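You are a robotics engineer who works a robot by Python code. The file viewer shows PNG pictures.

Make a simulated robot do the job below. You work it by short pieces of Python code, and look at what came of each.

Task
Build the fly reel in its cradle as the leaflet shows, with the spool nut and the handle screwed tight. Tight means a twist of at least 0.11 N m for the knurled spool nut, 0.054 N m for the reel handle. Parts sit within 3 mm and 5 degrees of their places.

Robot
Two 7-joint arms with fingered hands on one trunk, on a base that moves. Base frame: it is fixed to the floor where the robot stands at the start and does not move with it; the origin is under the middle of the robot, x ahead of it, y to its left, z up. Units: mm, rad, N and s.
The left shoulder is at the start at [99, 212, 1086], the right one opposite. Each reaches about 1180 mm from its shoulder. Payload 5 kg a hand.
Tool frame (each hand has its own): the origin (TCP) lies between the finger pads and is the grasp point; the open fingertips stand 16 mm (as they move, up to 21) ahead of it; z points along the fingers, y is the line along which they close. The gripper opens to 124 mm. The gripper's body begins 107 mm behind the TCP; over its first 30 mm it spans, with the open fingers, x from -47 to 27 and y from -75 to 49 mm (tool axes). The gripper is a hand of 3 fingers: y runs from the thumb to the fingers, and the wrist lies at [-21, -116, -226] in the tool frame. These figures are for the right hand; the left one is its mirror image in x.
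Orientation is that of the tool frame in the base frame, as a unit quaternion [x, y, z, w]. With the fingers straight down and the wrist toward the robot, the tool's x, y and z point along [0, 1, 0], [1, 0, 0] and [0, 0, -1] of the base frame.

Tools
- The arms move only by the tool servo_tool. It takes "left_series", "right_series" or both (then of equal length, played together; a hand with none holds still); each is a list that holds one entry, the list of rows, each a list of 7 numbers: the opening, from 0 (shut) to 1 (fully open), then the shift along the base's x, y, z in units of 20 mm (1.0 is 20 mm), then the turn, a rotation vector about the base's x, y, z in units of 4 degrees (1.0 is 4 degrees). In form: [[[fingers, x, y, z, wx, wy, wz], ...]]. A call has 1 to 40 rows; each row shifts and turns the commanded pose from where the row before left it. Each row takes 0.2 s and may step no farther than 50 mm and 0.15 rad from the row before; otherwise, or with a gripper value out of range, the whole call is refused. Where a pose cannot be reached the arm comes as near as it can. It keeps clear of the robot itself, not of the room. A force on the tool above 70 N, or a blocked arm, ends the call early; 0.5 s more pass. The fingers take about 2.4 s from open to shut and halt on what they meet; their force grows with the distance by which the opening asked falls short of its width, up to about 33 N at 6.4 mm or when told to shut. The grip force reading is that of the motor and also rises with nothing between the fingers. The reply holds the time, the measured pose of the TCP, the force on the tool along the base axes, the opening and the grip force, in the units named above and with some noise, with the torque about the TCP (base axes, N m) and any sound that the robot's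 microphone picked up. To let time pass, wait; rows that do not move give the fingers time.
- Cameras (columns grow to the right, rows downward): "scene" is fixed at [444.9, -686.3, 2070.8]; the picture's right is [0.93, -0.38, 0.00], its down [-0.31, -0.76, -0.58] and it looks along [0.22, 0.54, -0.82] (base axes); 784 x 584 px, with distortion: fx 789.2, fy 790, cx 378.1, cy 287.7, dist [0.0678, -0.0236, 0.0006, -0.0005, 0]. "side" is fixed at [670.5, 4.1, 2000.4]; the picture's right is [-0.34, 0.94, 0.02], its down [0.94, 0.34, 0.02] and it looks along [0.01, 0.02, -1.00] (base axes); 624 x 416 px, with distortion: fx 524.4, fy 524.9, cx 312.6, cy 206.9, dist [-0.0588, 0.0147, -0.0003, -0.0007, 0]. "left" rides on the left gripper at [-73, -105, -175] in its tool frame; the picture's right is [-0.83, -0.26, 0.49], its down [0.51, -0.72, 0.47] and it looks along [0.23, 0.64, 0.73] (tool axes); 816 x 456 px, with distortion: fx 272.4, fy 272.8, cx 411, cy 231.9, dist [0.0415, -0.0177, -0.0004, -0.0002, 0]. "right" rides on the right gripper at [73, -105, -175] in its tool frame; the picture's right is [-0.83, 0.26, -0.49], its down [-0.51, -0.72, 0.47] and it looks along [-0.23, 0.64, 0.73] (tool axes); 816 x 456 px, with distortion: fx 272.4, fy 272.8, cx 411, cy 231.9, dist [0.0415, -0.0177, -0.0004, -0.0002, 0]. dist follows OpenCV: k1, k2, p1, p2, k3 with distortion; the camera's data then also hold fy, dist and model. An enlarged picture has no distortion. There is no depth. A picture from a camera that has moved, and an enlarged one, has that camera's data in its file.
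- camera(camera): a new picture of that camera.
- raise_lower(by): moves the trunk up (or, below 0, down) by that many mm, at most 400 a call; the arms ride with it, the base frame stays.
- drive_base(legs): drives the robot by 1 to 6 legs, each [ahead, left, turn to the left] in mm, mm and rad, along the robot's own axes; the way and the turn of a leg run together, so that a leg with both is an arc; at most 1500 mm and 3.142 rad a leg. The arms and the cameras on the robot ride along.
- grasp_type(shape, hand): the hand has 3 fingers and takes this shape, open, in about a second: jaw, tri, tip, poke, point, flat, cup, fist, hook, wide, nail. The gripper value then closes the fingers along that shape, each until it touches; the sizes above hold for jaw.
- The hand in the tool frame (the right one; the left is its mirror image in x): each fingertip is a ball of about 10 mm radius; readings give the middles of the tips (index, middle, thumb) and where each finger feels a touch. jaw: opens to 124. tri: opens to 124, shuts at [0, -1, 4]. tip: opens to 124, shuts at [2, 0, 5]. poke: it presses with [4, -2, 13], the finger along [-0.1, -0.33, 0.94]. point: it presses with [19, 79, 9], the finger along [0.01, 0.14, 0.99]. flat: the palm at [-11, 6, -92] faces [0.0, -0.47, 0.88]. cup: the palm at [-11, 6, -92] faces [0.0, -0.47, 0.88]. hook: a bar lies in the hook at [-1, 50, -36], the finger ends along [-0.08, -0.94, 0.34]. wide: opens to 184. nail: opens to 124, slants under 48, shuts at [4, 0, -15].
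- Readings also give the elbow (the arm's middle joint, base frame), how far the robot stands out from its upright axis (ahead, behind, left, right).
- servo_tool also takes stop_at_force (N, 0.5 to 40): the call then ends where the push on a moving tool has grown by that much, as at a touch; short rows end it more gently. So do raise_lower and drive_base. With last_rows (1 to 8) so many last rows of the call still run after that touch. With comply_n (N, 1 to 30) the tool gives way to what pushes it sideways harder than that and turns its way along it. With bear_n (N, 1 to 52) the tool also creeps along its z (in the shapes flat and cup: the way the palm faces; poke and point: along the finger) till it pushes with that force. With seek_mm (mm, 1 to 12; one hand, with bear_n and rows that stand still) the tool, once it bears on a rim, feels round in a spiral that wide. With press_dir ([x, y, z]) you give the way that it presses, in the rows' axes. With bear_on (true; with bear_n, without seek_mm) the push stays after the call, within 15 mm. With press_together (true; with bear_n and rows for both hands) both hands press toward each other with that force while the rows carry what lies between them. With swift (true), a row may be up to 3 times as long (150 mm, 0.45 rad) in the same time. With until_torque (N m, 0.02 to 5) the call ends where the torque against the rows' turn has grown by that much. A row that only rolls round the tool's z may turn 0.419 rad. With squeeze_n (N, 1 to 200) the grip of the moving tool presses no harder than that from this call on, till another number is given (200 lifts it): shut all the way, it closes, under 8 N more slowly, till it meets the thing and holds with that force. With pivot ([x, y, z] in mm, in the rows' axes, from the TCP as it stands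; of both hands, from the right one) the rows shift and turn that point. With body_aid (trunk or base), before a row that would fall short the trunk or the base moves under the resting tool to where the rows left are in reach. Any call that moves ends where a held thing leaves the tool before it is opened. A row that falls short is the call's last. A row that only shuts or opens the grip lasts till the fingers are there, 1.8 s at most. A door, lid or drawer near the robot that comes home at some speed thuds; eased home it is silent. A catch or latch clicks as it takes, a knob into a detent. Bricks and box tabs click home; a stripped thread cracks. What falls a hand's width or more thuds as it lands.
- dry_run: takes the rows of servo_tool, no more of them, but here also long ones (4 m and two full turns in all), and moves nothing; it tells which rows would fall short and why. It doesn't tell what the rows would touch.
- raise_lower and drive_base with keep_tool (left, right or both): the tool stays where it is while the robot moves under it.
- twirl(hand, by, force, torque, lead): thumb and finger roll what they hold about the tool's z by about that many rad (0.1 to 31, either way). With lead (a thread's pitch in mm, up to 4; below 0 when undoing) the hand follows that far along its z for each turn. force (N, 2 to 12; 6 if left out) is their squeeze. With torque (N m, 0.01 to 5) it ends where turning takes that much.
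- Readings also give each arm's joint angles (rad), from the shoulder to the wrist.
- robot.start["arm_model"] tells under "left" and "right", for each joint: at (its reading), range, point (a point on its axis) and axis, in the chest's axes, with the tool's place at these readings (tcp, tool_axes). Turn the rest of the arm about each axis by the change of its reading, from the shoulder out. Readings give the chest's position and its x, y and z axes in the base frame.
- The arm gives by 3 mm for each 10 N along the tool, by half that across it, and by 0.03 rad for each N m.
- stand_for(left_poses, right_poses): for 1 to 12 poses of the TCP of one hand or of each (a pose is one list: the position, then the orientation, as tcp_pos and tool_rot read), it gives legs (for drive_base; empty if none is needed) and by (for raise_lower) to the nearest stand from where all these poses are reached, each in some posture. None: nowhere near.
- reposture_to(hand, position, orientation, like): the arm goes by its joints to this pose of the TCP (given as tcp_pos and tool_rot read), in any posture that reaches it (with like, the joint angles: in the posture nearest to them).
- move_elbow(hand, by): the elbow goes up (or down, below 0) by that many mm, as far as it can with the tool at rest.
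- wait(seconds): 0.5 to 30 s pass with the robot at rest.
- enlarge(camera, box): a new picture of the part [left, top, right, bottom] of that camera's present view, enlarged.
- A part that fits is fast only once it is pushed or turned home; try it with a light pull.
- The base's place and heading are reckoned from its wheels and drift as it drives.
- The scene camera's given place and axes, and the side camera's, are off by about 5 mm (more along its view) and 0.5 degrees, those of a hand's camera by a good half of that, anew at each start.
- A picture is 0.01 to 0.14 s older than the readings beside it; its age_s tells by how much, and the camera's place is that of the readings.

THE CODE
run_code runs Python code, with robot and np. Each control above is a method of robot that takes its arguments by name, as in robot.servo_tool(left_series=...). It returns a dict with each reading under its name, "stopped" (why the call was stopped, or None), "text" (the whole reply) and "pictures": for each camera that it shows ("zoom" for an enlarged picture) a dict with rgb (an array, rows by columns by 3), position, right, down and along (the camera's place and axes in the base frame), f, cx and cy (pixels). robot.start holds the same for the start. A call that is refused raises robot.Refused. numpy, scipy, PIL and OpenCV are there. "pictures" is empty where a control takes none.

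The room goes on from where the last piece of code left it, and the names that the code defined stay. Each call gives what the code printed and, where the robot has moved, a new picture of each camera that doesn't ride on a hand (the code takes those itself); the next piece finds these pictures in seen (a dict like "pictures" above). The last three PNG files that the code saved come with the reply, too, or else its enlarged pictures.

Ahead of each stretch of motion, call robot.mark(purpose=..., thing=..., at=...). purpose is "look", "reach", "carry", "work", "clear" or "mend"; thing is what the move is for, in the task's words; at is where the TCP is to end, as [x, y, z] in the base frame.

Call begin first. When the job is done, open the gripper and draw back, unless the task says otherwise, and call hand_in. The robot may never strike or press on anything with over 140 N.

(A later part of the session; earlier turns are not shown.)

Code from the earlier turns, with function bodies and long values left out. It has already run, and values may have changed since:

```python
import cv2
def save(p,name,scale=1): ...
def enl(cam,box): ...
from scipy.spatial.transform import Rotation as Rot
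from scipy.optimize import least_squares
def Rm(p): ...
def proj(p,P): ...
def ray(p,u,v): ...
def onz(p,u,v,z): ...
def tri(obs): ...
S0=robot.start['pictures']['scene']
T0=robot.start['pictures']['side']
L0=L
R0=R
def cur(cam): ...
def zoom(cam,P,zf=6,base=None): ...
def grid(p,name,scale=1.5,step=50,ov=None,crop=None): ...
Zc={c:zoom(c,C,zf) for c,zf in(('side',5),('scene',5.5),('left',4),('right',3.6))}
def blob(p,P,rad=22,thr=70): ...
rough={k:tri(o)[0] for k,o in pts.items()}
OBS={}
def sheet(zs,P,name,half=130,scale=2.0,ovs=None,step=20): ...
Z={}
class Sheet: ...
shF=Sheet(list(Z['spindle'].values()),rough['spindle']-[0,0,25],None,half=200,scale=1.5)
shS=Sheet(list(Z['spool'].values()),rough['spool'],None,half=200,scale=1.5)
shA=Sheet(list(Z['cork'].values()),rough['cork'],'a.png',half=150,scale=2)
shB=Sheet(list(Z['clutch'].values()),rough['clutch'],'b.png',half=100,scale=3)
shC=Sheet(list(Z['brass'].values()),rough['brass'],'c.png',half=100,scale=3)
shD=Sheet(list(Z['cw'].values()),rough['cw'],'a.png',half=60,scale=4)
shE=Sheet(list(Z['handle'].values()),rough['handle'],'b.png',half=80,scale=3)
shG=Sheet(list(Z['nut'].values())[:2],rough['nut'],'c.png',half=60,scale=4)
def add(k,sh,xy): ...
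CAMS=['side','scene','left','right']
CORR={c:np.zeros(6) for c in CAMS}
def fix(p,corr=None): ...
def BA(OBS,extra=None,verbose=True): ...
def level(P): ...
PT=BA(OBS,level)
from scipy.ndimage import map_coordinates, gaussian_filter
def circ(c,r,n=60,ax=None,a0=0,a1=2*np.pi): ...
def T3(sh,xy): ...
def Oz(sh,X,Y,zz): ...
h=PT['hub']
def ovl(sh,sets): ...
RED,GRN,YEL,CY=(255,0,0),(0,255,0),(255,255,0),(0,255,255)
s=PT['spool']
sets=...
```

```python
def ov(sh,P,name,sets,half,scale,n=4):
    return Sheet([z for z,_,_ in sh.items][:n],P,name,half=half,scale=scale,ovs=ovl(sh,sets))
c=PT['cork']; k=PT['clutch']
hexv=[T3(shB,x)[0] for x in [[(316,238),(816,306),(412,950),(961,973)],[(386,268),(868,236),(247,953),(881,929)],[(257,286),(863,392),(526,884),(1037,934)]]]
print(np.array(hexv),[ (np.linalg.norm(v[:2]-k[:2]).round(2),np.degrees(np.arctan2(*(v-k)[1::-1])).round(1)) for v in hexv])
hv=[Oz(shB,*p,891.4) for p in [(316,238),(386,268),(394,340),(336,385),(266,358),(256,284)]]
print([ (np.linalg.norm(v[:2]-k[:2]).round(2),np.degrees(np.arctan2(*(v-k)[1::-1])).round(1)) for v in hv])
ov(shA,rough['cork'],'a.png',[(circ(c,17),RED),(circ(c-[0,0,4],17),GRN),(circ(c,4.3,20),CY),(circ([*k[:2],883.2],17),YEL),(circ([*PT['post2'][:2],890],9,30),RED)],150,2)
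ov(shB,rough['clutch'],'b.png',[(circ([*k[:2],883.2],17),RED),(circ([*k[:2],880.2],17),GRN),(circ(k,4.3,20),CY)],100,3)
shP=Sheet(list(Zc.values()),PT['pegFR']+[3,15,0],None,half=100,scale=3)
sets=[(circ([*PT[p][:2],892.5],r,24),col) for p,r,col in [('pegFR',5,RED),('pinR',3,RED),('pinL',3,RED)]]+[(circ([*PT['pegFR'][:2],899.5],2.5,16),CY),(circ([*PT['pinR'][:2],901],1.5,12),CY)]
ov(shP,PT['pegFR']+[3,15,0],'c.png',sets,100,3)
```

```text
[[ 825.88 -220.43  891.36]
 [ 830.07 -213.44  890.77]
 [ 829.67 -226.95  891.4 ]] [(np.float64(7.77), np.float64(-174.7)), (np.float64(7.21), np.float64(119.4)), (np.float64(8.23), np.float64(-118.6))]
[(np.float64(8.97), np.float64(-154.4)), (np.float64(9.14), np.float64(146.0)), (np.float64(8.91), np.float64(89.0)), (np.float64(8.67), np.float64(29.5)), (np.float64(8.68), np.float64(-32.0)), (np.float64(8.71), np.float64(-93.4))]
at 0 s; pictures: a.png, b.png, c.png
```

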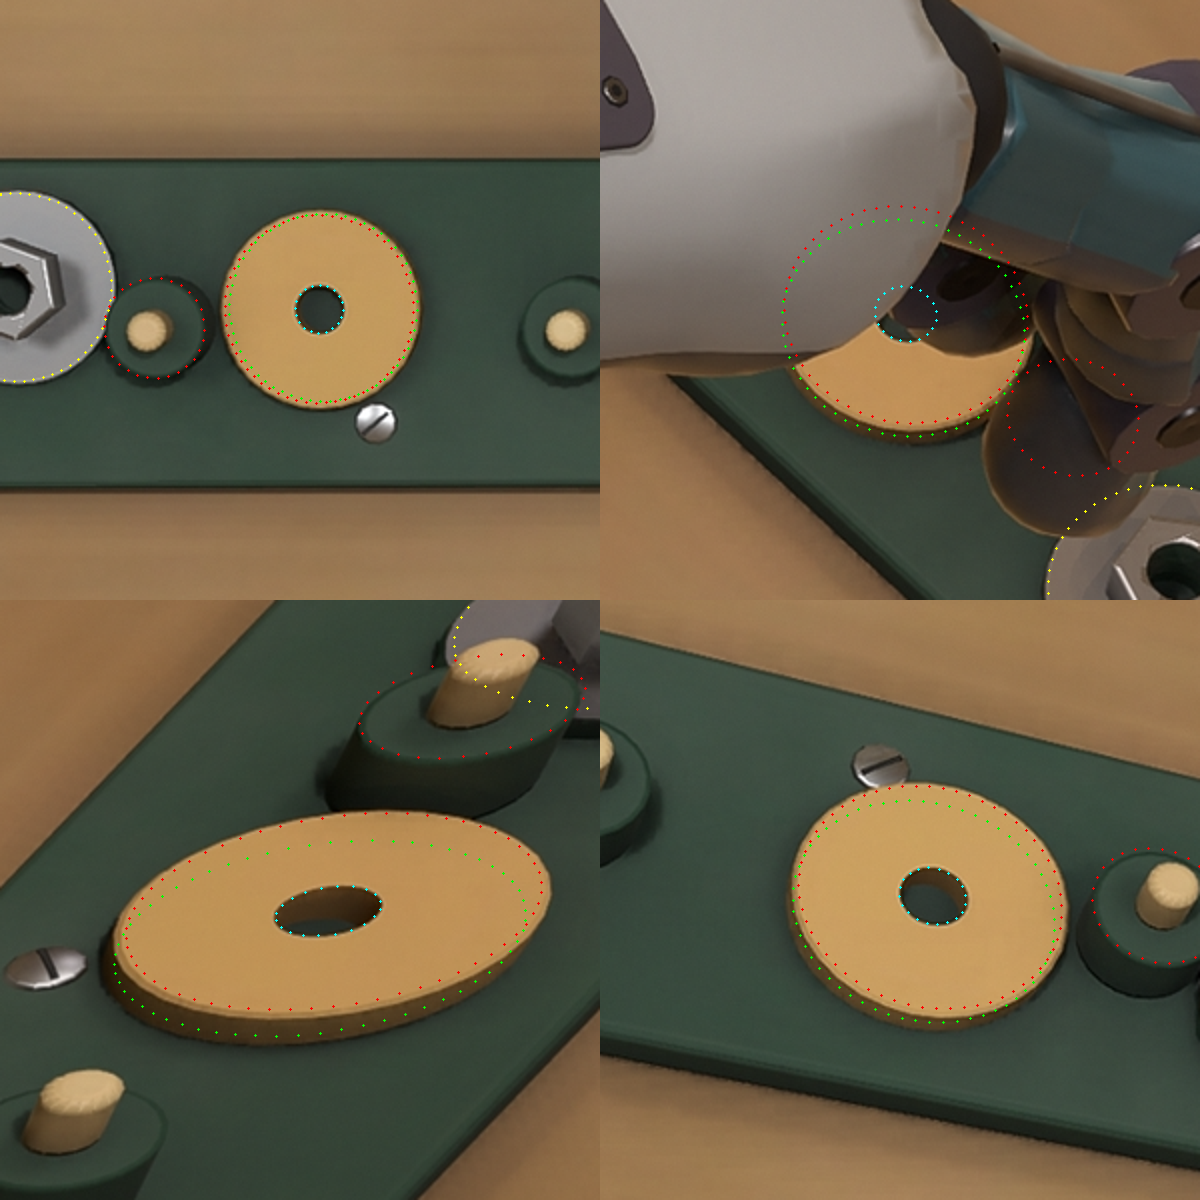

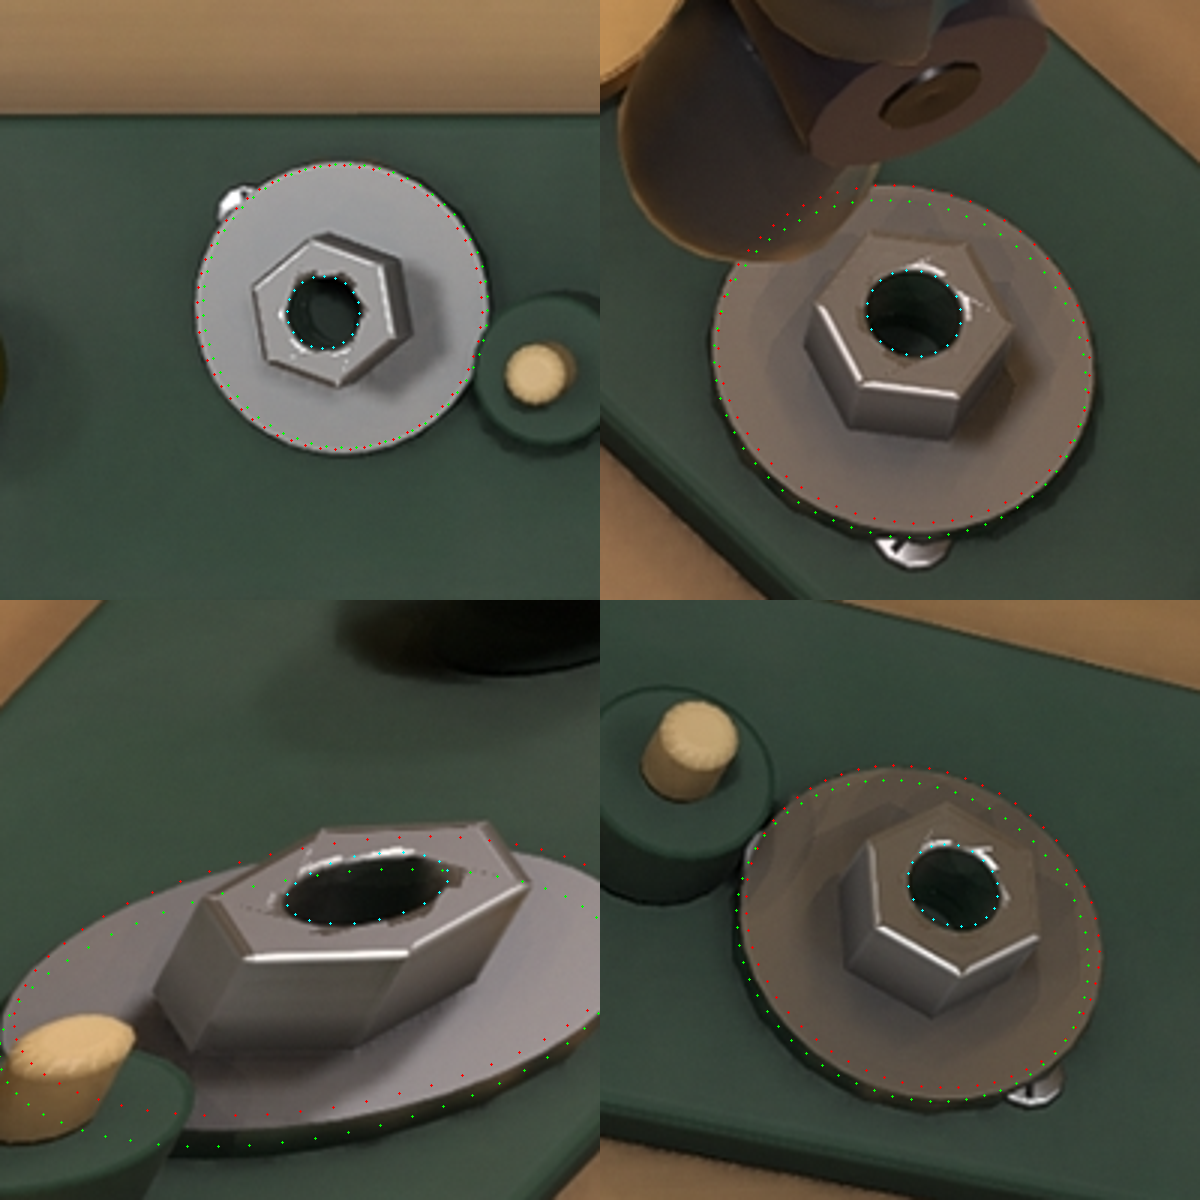

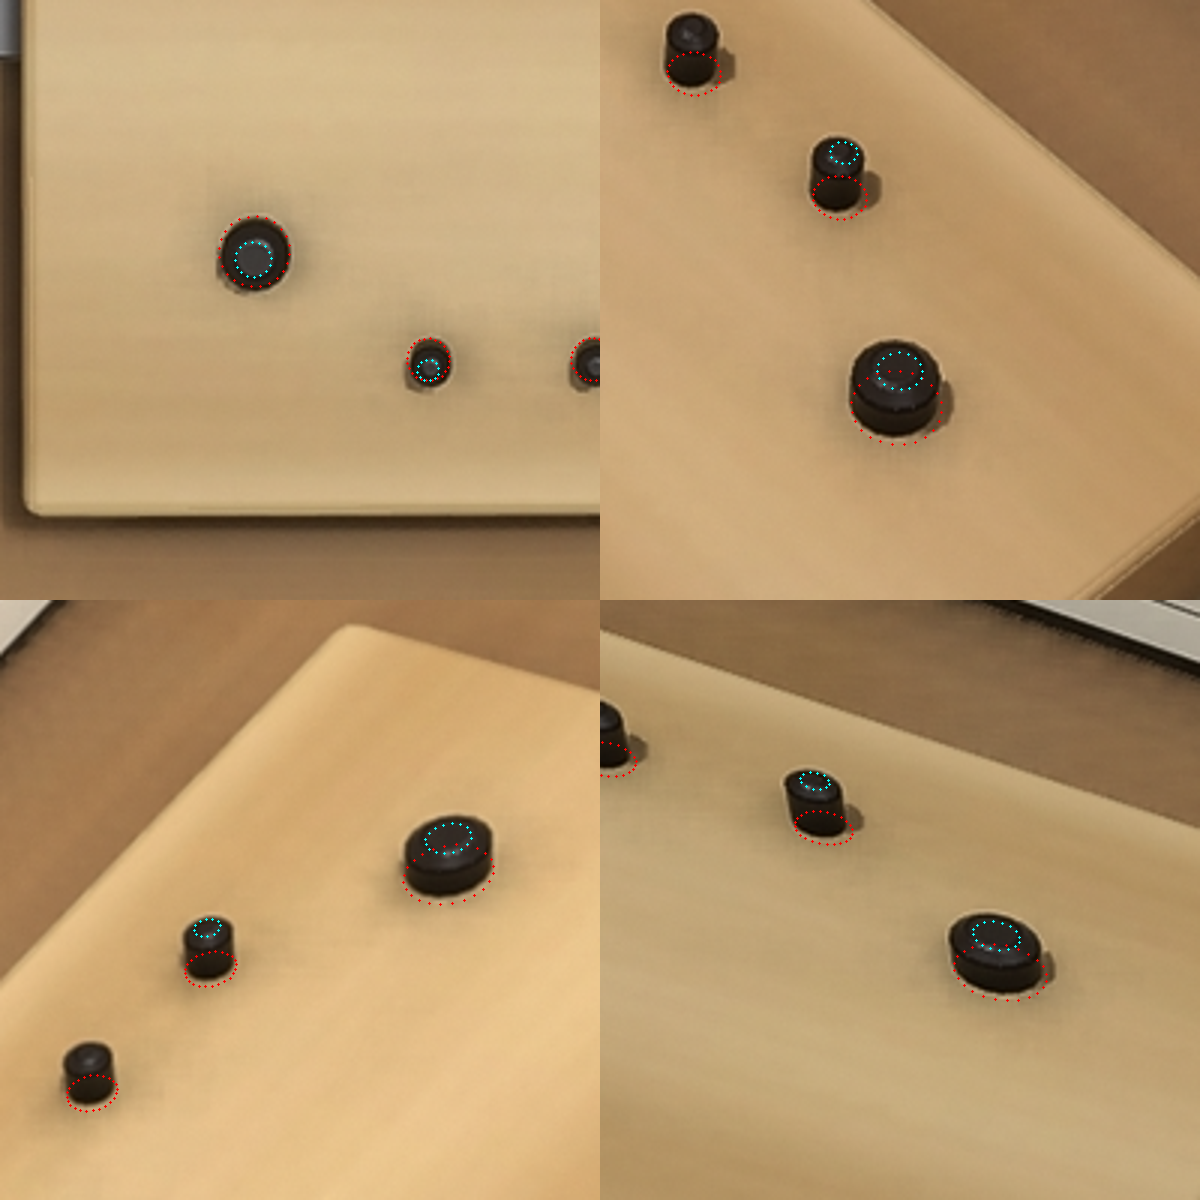

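```python
S0['cam']='scene';T0['cam']='side';L0['cam']='left';R0['cam']='right'
BL=tri([(fix(S0),414.5,230),(fix(T0),355,320.5),(fix(L0),796/1.6,319/1.6),(fix(R0),160/1.6,118/1.6)])
BR=tri([(fix(S0),586,367.5),(fix(T0),161,321.5),(fix(L0),1053/1.6,50/1.6),(fix(R0),595/1.6,269/1.6)])
TL=tri([(fix(S0),480.5,90),(fix(L0),610/1.6,98/1.6)])
print(BL,BR,TL)
ex=BR[0]-BL[0]; ey=TL[0]-BL[0]; print(np.linalg.norm(ex),np.linalg.norm(ey),ex@ey/np.linalg.norm(ex)/np.linalg.norm(ey))
def panel(a0,a1,b0,b1,cam='scene',ppm=6,zf=6):
    W=int((a1-a0)*np.linalg.norm(ex)*ppm);H=int((b1-b0)*np.linalg.norm(ey)*ppm)
    z=zoom(cam,BL[0]+ex*(a0+a1)/2+ey*(b0+b1)/2,zf)
    A,B=np.meshgrid(np.linspace(a0,a1,W),np.linspace(b1,b0,H))
    P=BL[0]+A.reshape(-1,1)*ex+B.reshape(-1,1)*ey; uv=proj(fix(z),P).astype(np.float32)
    return cv2.remap(z['rgb'],uv[:,0].reshape(H,W),uv[:,1].reshape(H,W),cv2.INTER_CUBIC)
save(panel(.73,.99,.58,.9,ppm=9),'a.png'); save(panel(.01,.27,.29,.61,ppm=9),'b.png'); save(panel(.6,.99,0.01,.33,ppm=7),'c.png')
```

```text
(array([884.87, 195.04, 876.07]), array([1.43, 0.82, 1.98, 0.98])) (array([1030.68, -197.73,  878.43]), array([1.41, 1.07, 0.33, 1.13])) (array([1021.57,  244.7 , 1137.97]), array([0.23, 0.23]))
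418.9777197795711 299.57613420054304 0.008340402082558939
at 0 s; pictures: a.png, b.png, c.png
```

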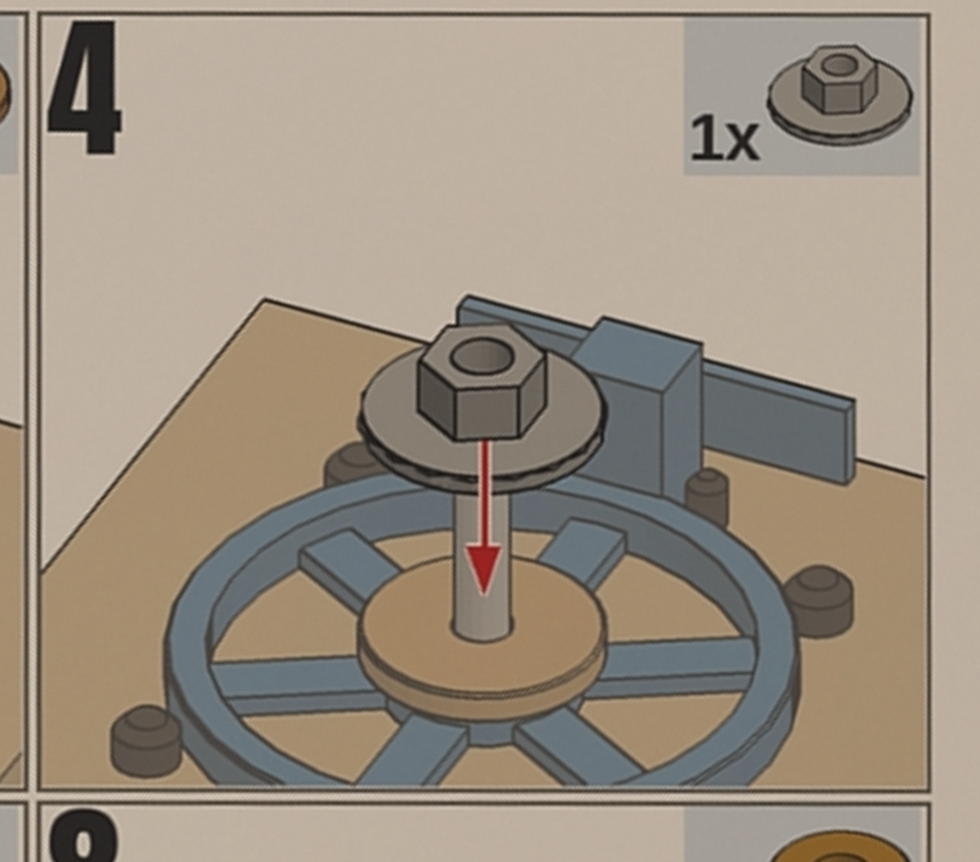

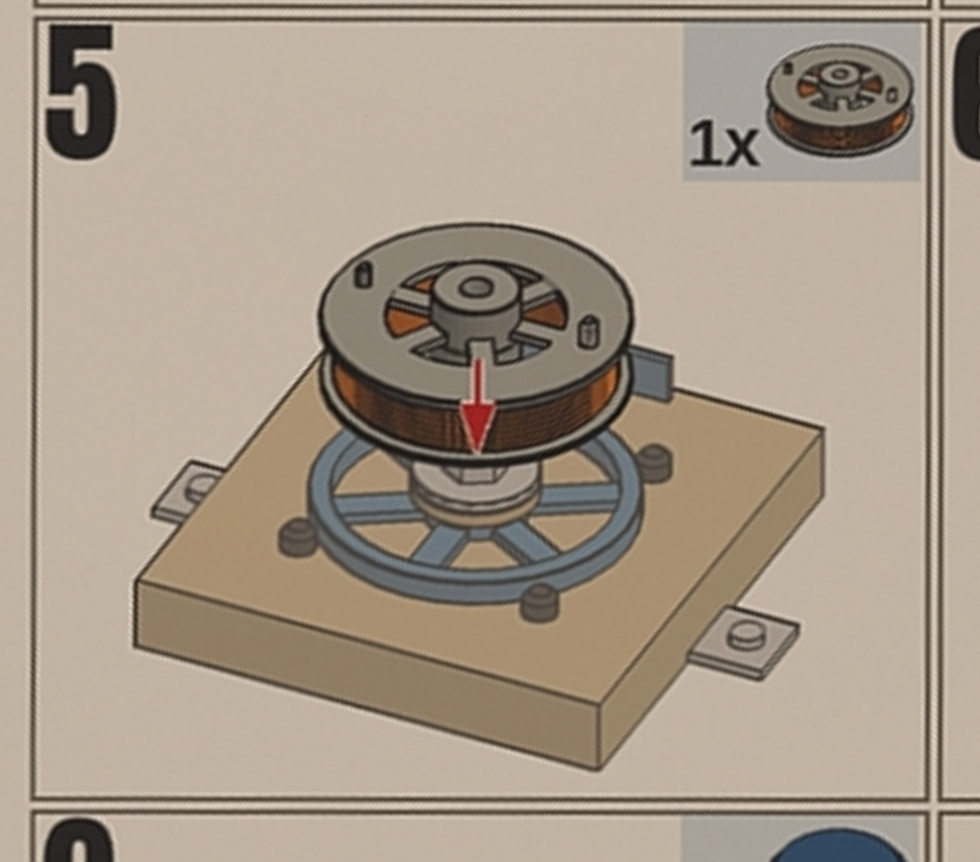

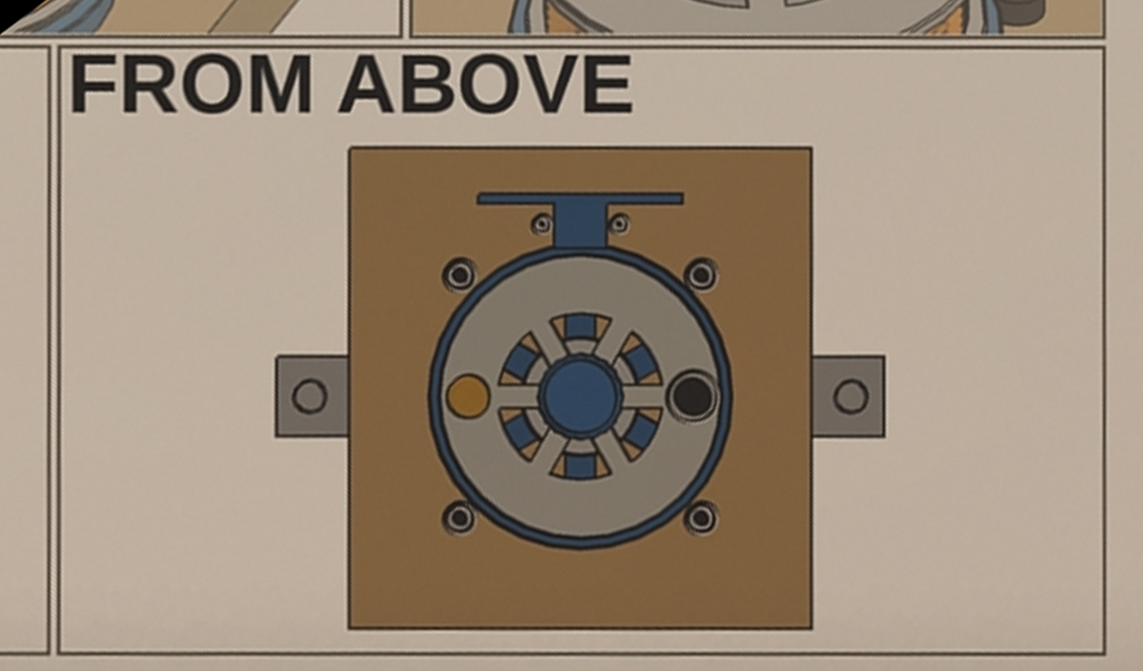

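```python
from scipy.spatial.transform import Slerp
RD=Rot.from_matrix(np.array([[0,1,0],[1,0,0],[0,0,-1.]]))
def Y(deg): return Rot.from_euler('z',deg,degrees=True)*RD
ST=dict(robot.start); LOG=[]
def pos(h): return np.array(ST[h+'_tcp_pos'],float)
def rot(h): return Rot.from_quat(ST[h+'_tool_rot'])
CMD={h:[pos(h),Y(0)] for h in('left','right')}; OPEN={'left':1.0,'right':1.0}
def yaw(R_): y=R_.apply([0,1,0]); return np.degrees(np.arctan2(y[1],y[0]))
def show(h):
    print(h,'pos',pos(h),'cmd-meas',CMD[h][0]-pos(h),'yaw %.2f'%yaw(rot(h)),'zax',rot(h).apply([0,0,1]).round(4).tolist(),'F',ST[h+'_ft_force'],'M',ST[h+'_moment'],'gap',ST[h+'_finger_gap'],'gf',ST[h+'_finger_force'])
    print('   tips',ST[h+'_fingertips'],'q',ST[h+'_joint angles'],'elbow',ST[h+'_elbow'])
KNOWN=set(robot.start)
def upd(r,hs=(),txt=False):
    ST.update({k:v for k,v in r.items() if k!='pictures'}); LOG.append(r['text'])
    print('t',r.get('clock'),'stopped:',r['stopped'],{k:v for k,v in r.items() if k not in KNOWN})
    if txt: print(r['text'])
    for h in hs: show(h)
    return r
def dense(pts_,rad):
    pts_=[np.array(p,float) for p in pts_]; out=[pts_[0]]
    for a,b,c in zip(pts_,pts_[1:],pts_[2:]):
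        la,lc=np.linalg.norm(b-a),np.linalg.norm(c-b)
        ra=min(rad,la*(0.5 if a is not pts_[0] else 0.7)); rc=min(rad,lc*(0.5 if c is not pts_[-1] else 0.7))
        p0=b+(a-b)/la*ra; p2=b+(c-b)/lc*rc
        for t in np.linspace(0,1,16): out.append((1-t)**2*p0+2*t*(1-t)*b+t*t*p2)
    out.append(pts_[-1]); return np.array(out)
def plan(h,wps,R1=None,op=None,v=38,acc=9,rad=60,v0=6,v1=4,rspan=(0,1),n=None,opat=0,start=None):
    p0,R0_=start or CMD[h]; R1=R0_ if R1 is None else (Y(R1) if np.isscalar(R1) else R1)
    D=dense([p0]+list(wps),rad); s=np.r_[0,np.cumsum(np.linalg.norm(np.diff(D,axis=0),axis=1))]; Ltot=max(s[-1],1e-6)
    rv=(R1*R0_.inv()).as_rotvec(); N=1
    while True:
        i=np.arange(N); st=np.minimum(np.minimum(v0+acc*i,v1+acc*(N-1-i)),v).astype(float)
        fr=np.r_[0,np.cumsum(st)]/st.sum(); rf=np.clip((fr-rspan[0])/(rspan[1]-rspan[0]),0,1)
        if st.sum()>=Ltot and np.diff(rf).max()*np.linalg.norm(rv)<0.13 and (n is None or N>=n): break
        N+=1
    P=np.c_[[np.interp(fr*Ltot,s,D[:,k]) for k in range(3)]].T; P[-1]=D[-1]
    op=OPEN[h] if op is None else op
    return [[float(op if fr[i+1]>opat else OPEN[h]),*((P[i+1]-P[i])/20).tolist(),*(np.degrees(rv*(rf[i+1]-rf[i]))/4).tolist()] for i in range(N)]
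def still(h,n=1,op=None): return [[float(OPEN[h] if op is None else op),0,0,0,0,0,0] for _ in range(n)]
def endof(h,rows,start=None):
    p,R_=start or CMD[h]
    for r in rows: p=p+20*np.array(r[1:4]); R_=Rot.from_rotvec(np.radians(4*np.array(r[4:7])))*R_
    return [p,R_]
def run(left=None,right=None,txt=False,**kw):
    a={h:list(r) for h,r in(('left',left),('right',right)) if r is not None}; n=max(len(r) for r in a.values())
    for h in a: a[h]+=still(h,n-len(a[h]),a[h][-1][0])
    r=robot.servo_tool(**{h+'_series':[a[h]] for h in a},**kw)
    ST.update({k:v for k,v in r.items() if k!='pictures'})
    for h in a:
        CMD[h]=endof(h,a[h]); OPEN[h]=a[h][-1][0]
        if r['stopped'] or 'bear_n' in kw: CMD[h][0]=pos(h)
    return upd(r,a,txt)
def dry(h,rows):
    print(robot.dry_run(**{h+'_series':[rows]})['text'])
def mark(p,t,at): robot.mark(purpose=p,thing=t,at=[float(x) for x in at])
CC=np.mean([PT[k] for k in('pegNL','pegNR','pegFL','pegFR')],0); CC[2]=893.9; print(CC)
def long(h,seq):
    p,R_=CMD[h]; rows=[]
    for q,yw in seq:
        rows.append([0.5,*((np.array(q)-p)/20).tolist(),*(np.degrees((Y(yw)*R_.inv()).as_rotvec())/4).tolist()]); p,R_=np.array(q,float),Y(yw)
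    return rows
dry('left',long('left',[([678,248,980],-30),([678,248,903],-30),([678,248,960],-30),([802,62,960],-27),([802,62,925],-27),([802,62,1000],-27),([856,292,960],-70),([856,292,886],-70),([802,62,990],-65),([802,62,915],-65),([802,62,1000],-65),([781,539,950],0),([781,539,880],0),([802,62,1000],0),([802,62,945],0)]))
dry('right',long('right',[([818,-167,960],20),([818,-167,880],20),([802,62,990],10),([802,62,900],10),([802,62,990],10),([968,-250,950],20),([968,-250,872],20),([790,93,990],20),([790,93,930],20),([722,-41,950],20),([722,-41,885],20)]))
```

```text
[802.16  61.59 893.9 ]
every row is in reach
left fingertips at the last pose, as now bent (base frame): [[873.0, 53.0, 940.0], [873.0, 78.0, 939.0], [730.0, 62.0, 942.0]]
every row is in reach
right fingertips at the last pose, as now bent (base frame): [[786.0, -8.0, 882.0], [796.0, -31.0, 881.0], [655.0, -66.0, 884.0]]
at 0 s; pictures: scene, side
```

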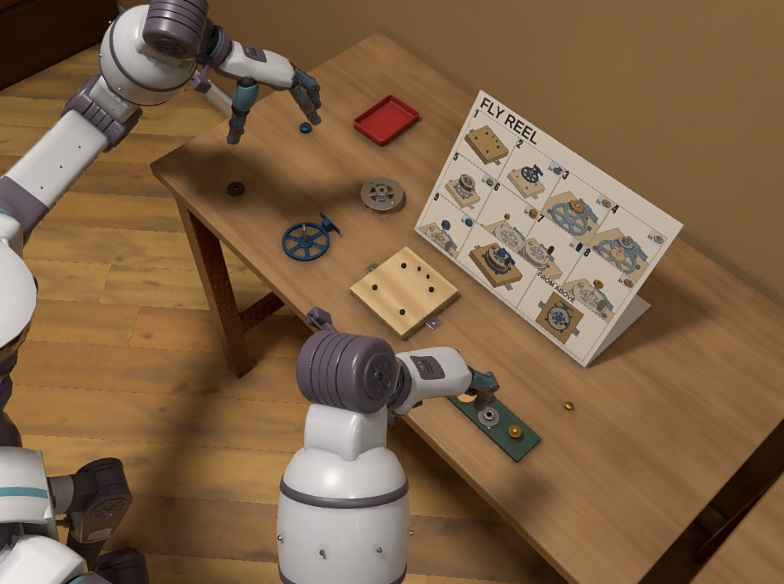

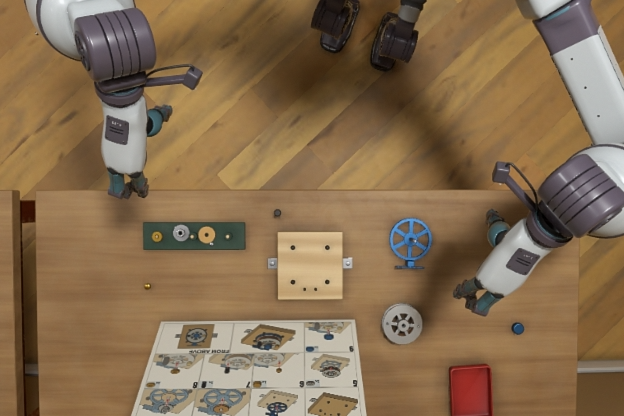

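```python
mark('reach','reel frame',[678.3,247.6,905])
upd(robot.grasp_type(shape='tri',hand='left'),['left'])
run(left=plan('left',[[678.3,247.6,1010],[678.3,247.6,950]],-30,op=0.22,v=30,n=11),txt=True)
Lp=robot.camera(camera='left')['pictures']['left']; Lp['cam']='left'
save(Lp,'a.png',1.5)
z1=zoom('left',[678.3,247.6,910],2.5,Lp)
grid(z1,'b.png',1.5,ov=[(proj(fix(z1),circ([678.3,247.6,924.9],3,12)),GRN),(proj(fix(z1),circ([678.3,247.6,877.9],14.5)),RED),(proj(fix(z1),circ([678.3,247.6,879],45.7)),RED)])
```

```text
t 0.9 stopped: None {}
left pos [ 663.7  313.9 1122.5] cmd-meas [0. 0. 0.] yaw 0.00 zax [0.0, 0.0, -1.0] F [-0.7, 0.2, 0.2] M [0.03, -0.02, 0.01] gap 122.2 gf 0.0
   tips [[-11.8, 71.5, 4.0], [11.6, 70.5, 4.9], [0.2, -71.5, 2.4]] q [1.852, 0.916, -0.442, 2.066, 1.175, -2.011, 0.735] elbow [395.0, 581.9, 1012.9]
t 3.4 stopped: None {"left joints allow a turn about the tool's z of": [3.316, -2.618]}
clock: 3.4
left_tcp_pos: [677.8, 248.1, 950.3]
left_tool_rot: [0.867, 0.499, 0.0, -0.003]
left_ft_force: [-0.1, -0.4, 0.2]
left_moment: [-0.01, 0.0, 0.02]
left_finger_gap: 25.0
left_finger_force: 0.0
left_shape: tri
left_fingertips: [[-11.4, 22.6, 4.7], [12.4, 22.5, 4.6], [0.1, -23.1, 2.7]]
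left_joint angles: [1.602, 1.04, -0.62, 2.129, 1.285, -1.475, 0.36]
left_elbow: [330.5, 614.1, 964.5]
right_tcp_pos: [684.8, -271.6, 1108.1]
right_tool_rot: [0.707, 0.708, 0.0, 0.0]
right_ft_force: [0.1, -0.7, 0.2]
right_moment: [0.0, 0.01, -0.04]
right_finger_gap: 123.7
right_finger_force: 0.1
right_shape: jaw
right_fingertips: [[9.1, 71.1, 3.7], [-16.7, 72.1, 4.8], [0.0, -71.7, 2.1]]
right_joint angles: [1.972, 0.934, -0.668, 2.056, -1.948, 1.895, -2.309]
right_elbow: [399.9, -583.4, 1044.8]
left joints allow a turn about the tool's z of: [3.316, -2.618]
trunk travel left (down, up): [-275.0, 288.0]
robot x, y, heading: [0.0, 0.6, -0.0]
stands out: [781.0, 297.0, 710.0, 679.0]
chest position: [83.2, -0.6, 1098.3]
chest axes: [[0.8076, 0.0, -0.5897], [0.0, 1.0, 0.0], [0.5897, 0.0, 0.8076]]
left pos [677.8 248.1 950.3] cmd-meas [ 0.5 -0.5 -0.3] yaw -30.15 zax [-0.003, 0.0052, -1.0] F [-0.1, -0.4, 0.2] M [-0.01, 0.0, 0.02] gap 25.0 gf 0.0
   tips [[-11.4, 22.6, 4.7], [12.4, 22.5, 4.6], [0.1, -23.1, 2.7]] q [1.602, 1.04, -0.62, 2.129, 1.285, -1.475, 0.36] elbow [330.5, 614.1, 964.5]
at 3 s; pictures: scene, side, a.png, b.png
```

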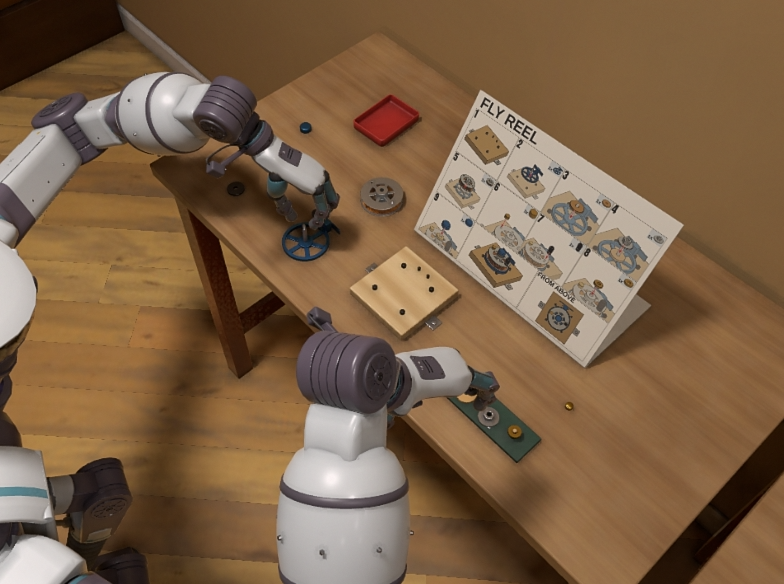

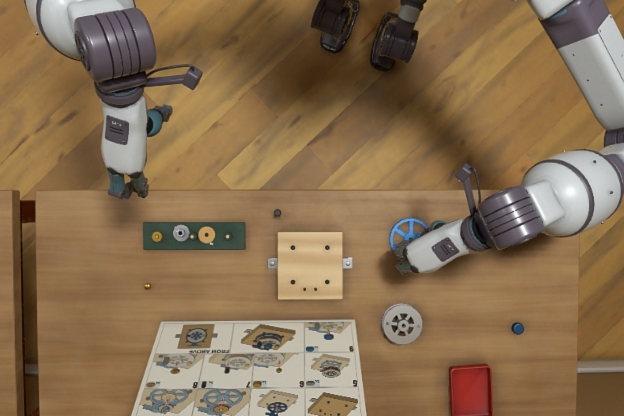

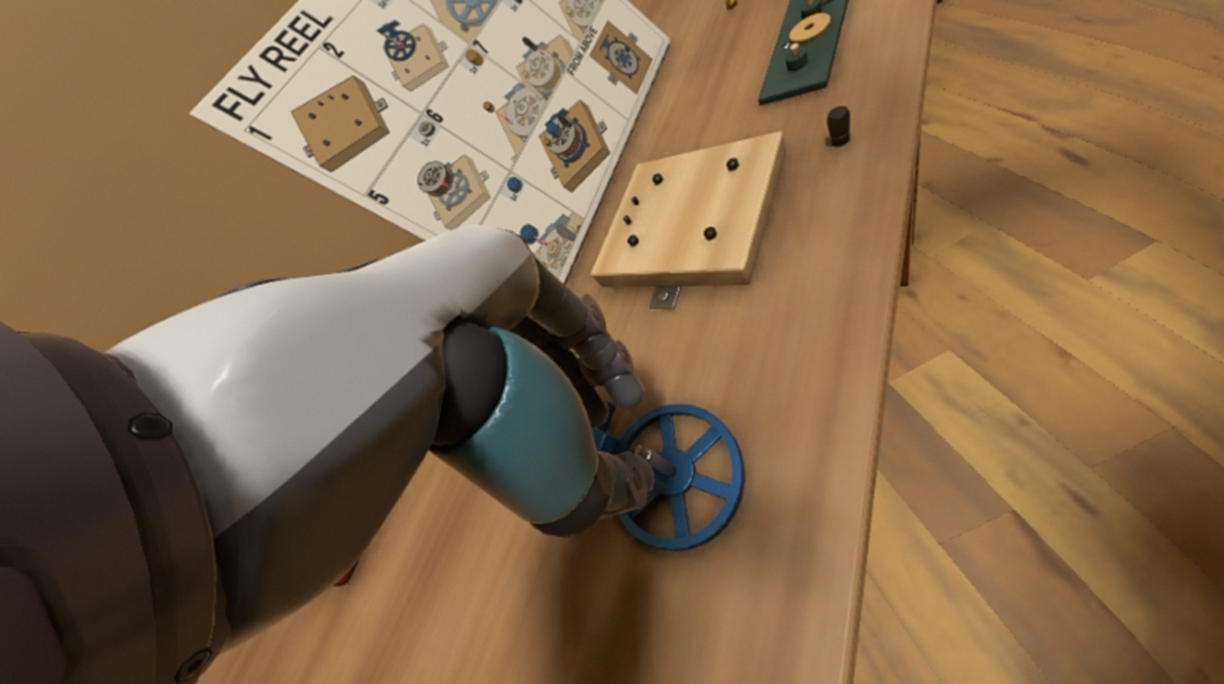

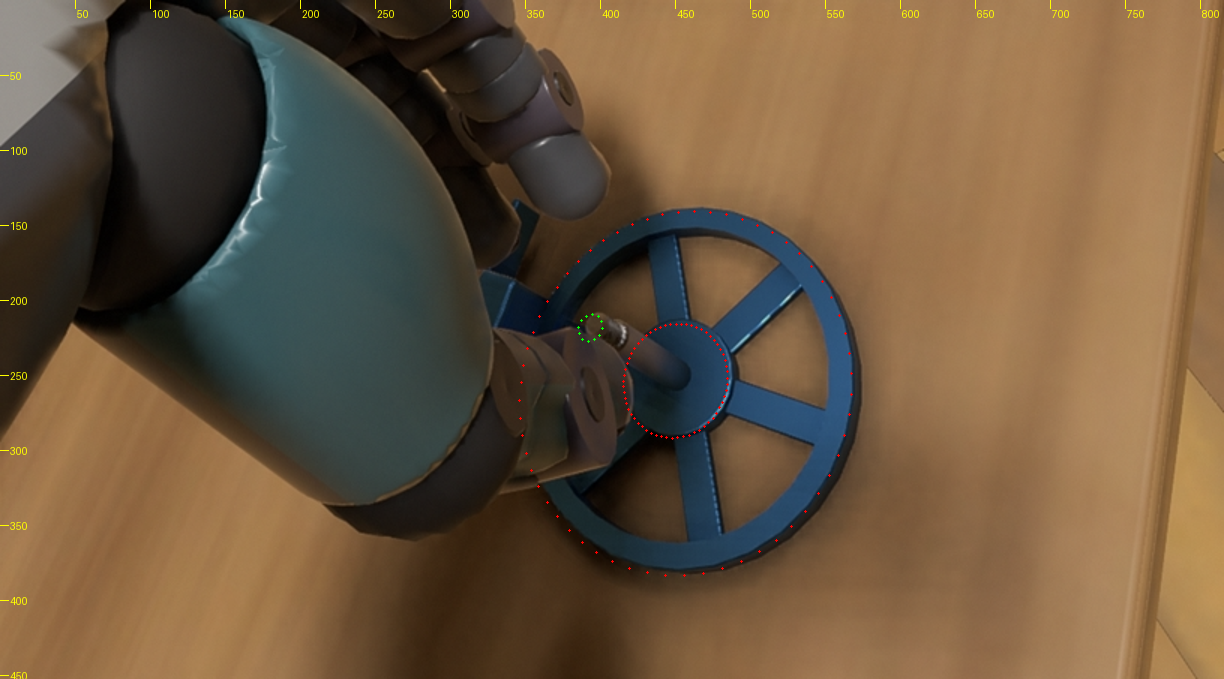

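```python
def snap(cam):
    p=robot.camera(camera=cam)['pictures'][cam]; p['cam']=cam; return p
def edges(z,c,r,ax=None,a0=0,a1=360,n=72,w=6,sign=0,chan=None,minc=4,sig=0.8):
    """search edge points along normals of a projected circle"""
    q=fix(z); P=circ(c,r,n,ax,np.radians(a0),np.radians(a1)); U=proj(q,P); U2=proj(q,circ(c,r,n,ax,np.radians(a0+.5),np.radians(a1+.5))); Uc=proj(q,c)
    im=gaussian_filter(z['rgb'].astype(float),(sig,sig,0)); out=[]; t=np.arange(-w,w+.01,.25)
    for u,u2 in zip(U,U2):
        d=u2-u; nn=np.array([d[1],-d[0]])/np.linalg.norm(d); nn*=np.sign(nn@(u-Uc)); S=u+t[:,None]*nn
        if S.min()<1 or S[:,0].max()>im.shape[1]-2 or S[:,1].max()>im.shape[0]-2: continue
        V=np.stack([map_coordinates(im[...,k],[S[:,1],S[:,0]],order=1) for k in range(3)],1)
        G=np.gradient(V,.25,axis=0); g=np.linalg.norm(G,axis=1) if chan is None else G@np.array(chan,float)
        g=np.convolve(g,np.ones(3)/3,'same'); i=np.argmax(g[1:-1])+1
        if g[i]>minc and 1<i<len(t)-2: out.append(S[i])
    return np.array(out).reshape(-1,2)
def fitc(specs,c0,r0,freez=False,freer=True,ax=None,w=(6,2.5)):
    """specs: list of (z,dict) ; fit circle centre (and radius)"""
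    c=np.array(c0,float); r=r0
    for ww in w:
        E=[(fix(z),edges(z,c,r,ax,w=ww,**kw)) for z,kw in specs]
        n_=np.array([0,0,1.]) if ax is None else np.array(ax)/np.linalg.norm(ax)
        RY=[[ray(q,*e) for e in ee] for q,ee in E]; O=np.array([o for rr in RY for o,d in rr]); D=np.array([d for rr in RY for o,d in rr])
        def res(x):
            cc=np.array([x[0],x[1],x[2] if freez else c[2]]); tt=((cc-O)@n_)/(D@n_); X=O+D*tt[:,None]
            return np.r_[np.linalg.norm(X-cc,axis=1)-(x[3] if freer else r)]
        s=least_squares(res,[*c,r],loss='cauchy',f_scale=0.15)
        c=np.array([s.x[0],s.x[1],s.x[2] if freez else c[2]]); r=s.x[3] if freer else r
    return c,r,np.median(np.abs(s.fun)).round(3),len(s.fun),E
zp=zoom('left',CC,5,Lp); 
for k in ['pegNL','pegNR','pegFL','pegFR','pinL','pinR']:
    uv=blob(fix(zp),PT[k],thr=75); print(k,np.array(uv)-proj(fix(zp),PT[k])); OBS[k].append((zp,*uv))
zh=zoom('left',[678.3,247.6,890],4.5,Lp); zhd=zoom('left',PT['handle'],6,Lp); zck=zoom('left',PT['cork'],6,Lp)
sh=Sheet([zh,zhd,zck,zp],[PT['hub']+[0,0,20],PT['handle'],PT['cork'],CC],'a.png',half=150,scale=2,ovs=[[(proj(fix(z),P),GRN)] for z,P in[(zh,[PT['hub'],PT['spindle']]),(zhd,PT['handle']),(zck,[PT['cork'],PT['post2']]),(zp,[PT[k] for k in['pegNL','pegNR','pegFL','pegFR','pinL','pinR']])]])
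print(fitc([(zh,dict(a0=170,a1=340))],PT['hub'],14.7,w=(9,3))[:4])
```

```text
pegNL [ 4.   -6.77]
pegNR [ 3.94 -7.78]
pegFL [ 2.73 -7.35]
pegFR [ 2.41 -7.98]
pinL [ 2.46 -7.13]
pinR [ 2.48 -7.37]
(array([678.17, 246.15, 877.9 ]), np.float64(14.503545432553091), np.float64(0.074), 72)
at 3 s; pictures: a.png
```

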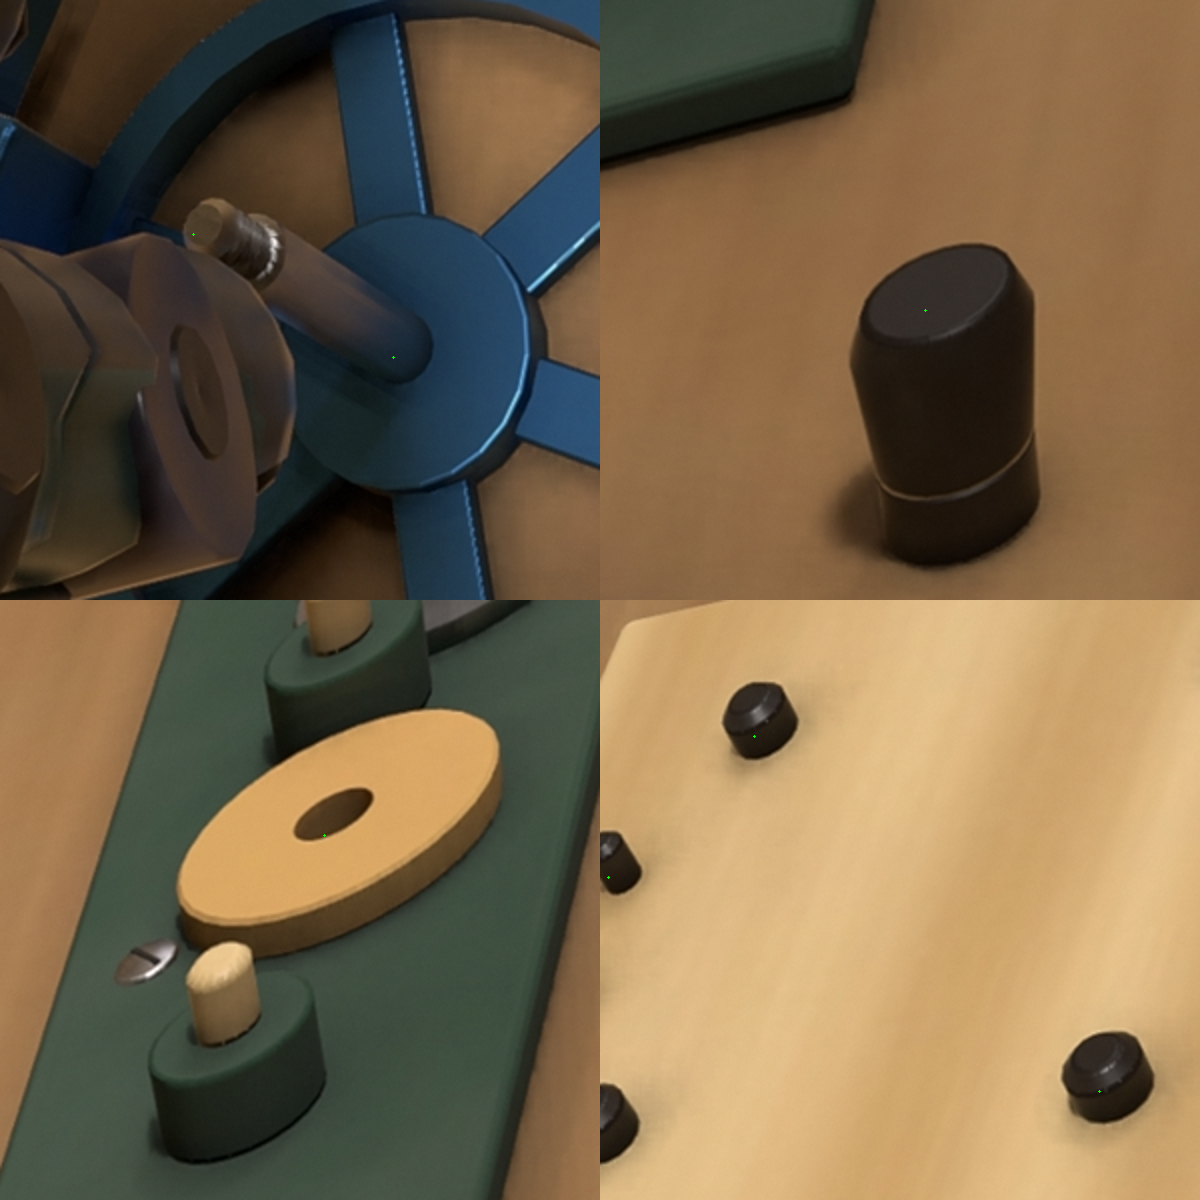

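```python
OBS['spindle'].append(sh(203,226)); OBS['handle'].append(sh(935,293)); OBS['cork'].append(sh(333,814)); OBS['screw'].append(sh(146,961))
OBS['hub'].append((zh,*proj(fix(zh),[678.17,246.15,877.9])))
PT0=dict(PT); PT=BA(OBS,level)
```

```text
side [-0.21  0.23  0.13] [-1.55 -0.02  0.  ]
scene [ 0.2  -0.08 -0.23] [-0.6  -2.05  3.86]
left [ 0.13 -0.02  0.17] [-0.37  0.08 -1.07]
right [ 0.13 -0.01  0.12] [-1.27  3.11 -1.4 ]
pegNL [752.35  82.66 896.81] [0.19 0.14 0.08 0.12 0.09]
pegNR [777.37  14.29 896.79] [0.03 0.12 0.1  0.03 0.04]
pegFL [820.65 107.62 896.84] [0.13 0.09 0.09 0.1  0.03]
pegFR [845.65  39.27 896.84] [0.07 0.1  0.11 0.04 0.1 ]
pinL [843.68  89.6  897.57] [0.11 0.13 0.12 0.09 0.05]
pinR [851.69  67.73 897.56] [0.09 0.11 0.11 0.09 0.05]
spindle [675.55 246.7  925.35] [0.2  0.13 0.28 0.22]
hub [675.34 246.56 878.61] [0.05 0.12 0.14 0.1 ]
spool [852.14 291.3  903.14] [0.14 0.02 0.18 0.18]
stud [860.56 258.58 901.19] [0.25 0.19 0.35 0.47]
pin [843.52 324.01 899.61] [0.24 0.23 0.21]
cork [ 815.44 -167.05  885.6 ] [0.16 0.05 0.12 0.06]
post2 [ 828.02 -192.69  898.02] [0.12 0.05 0.08]
screw [ 831.94 -151.22  880.91] [0.09 0.14 0.21 0.02]
clutch [ 830.49 -219.59  892.85] [0.08 0.02 0.04 0.07]
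brass [ 853.68 -262.8   898.09] [0.08 0.06 0.3  0.35]
cw [ 965.05 -250.1   881.32] [0.13 0.08 0.23 0.18]
handle [719.57 -41.24 898.21] [0.21 0.16 0.07 0.24]
nut [777.45 537.22 885.31] [0.14 0.14]
at 3 s; pictures: none, as the robot has not moved
```

```python
def tipsW(h,st=None):
    st=st or ST; return np.array(st[h+'_tcp_pos'])+Rot.from_quat(st[h+'_tool_rot']).apply(np.array(st[h+'_fingertips']))
def ball(q,c,r=10,n=40): return proj(q,circ(c,r,n,ax=c-q['position']))
def toolpose(p):
    """tool pose from the hand camera's (uncorrected) data"""
    Mc,tc=MOUNT[p['cam']]; Rt=Rm(p).T@Mc; return p['position']-Rt@tc,Rt
MOUNT={}
for h,p in(('left',L0),('right',R0)):
    Rt=Rot.from_quat(robot.start[h+'_tool_rot']).as_matrix(); MOUNT[h]=(Rm(p)@Rt,Rt.T@(p['position']-robot.start[h+'_tcp_pos'])); print(MOUNT[h][1],MOUNT[h][0].round(4).tolist())
tw=tipsW('left'); Rp=snap('right')
zs=[zoom('left',tw[0],6,Lp),zoom('scene',pos('left'),6),zoom('side',pos('left'),6),zoom('right',tipsW('right')[0],6,Rp)]
ovs=[[(ball(fix(z),t),GRN) for t in (tw if i<3 else tipsW('right'))]+[(ball(z,t),RED) for t in (tw if i<3 else tipsW('right'))] for i,z in enumerate(zs)]
Sheet(zs,[tw[0],pos('left'),pos('left'),tipsW('right')[0]],'a.png',half=150,scale=2,ovs=ovs)
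```

```text
[ -74.3 -105.  -175.4] [[-0.8305, -0.2618, 0.4918], [0.5066, -0.7222, 0.471], [0.2317, 0.6403, 0.7323]]
[  73.35 -103.9  -177.1 ] [[-0.8305, 0.2597, -0.4929], [-0.5061, -0.7217, 0.4723], [-0.2331, 0.6417, 0.7307]]
at 3 s; pictures: a.png
```

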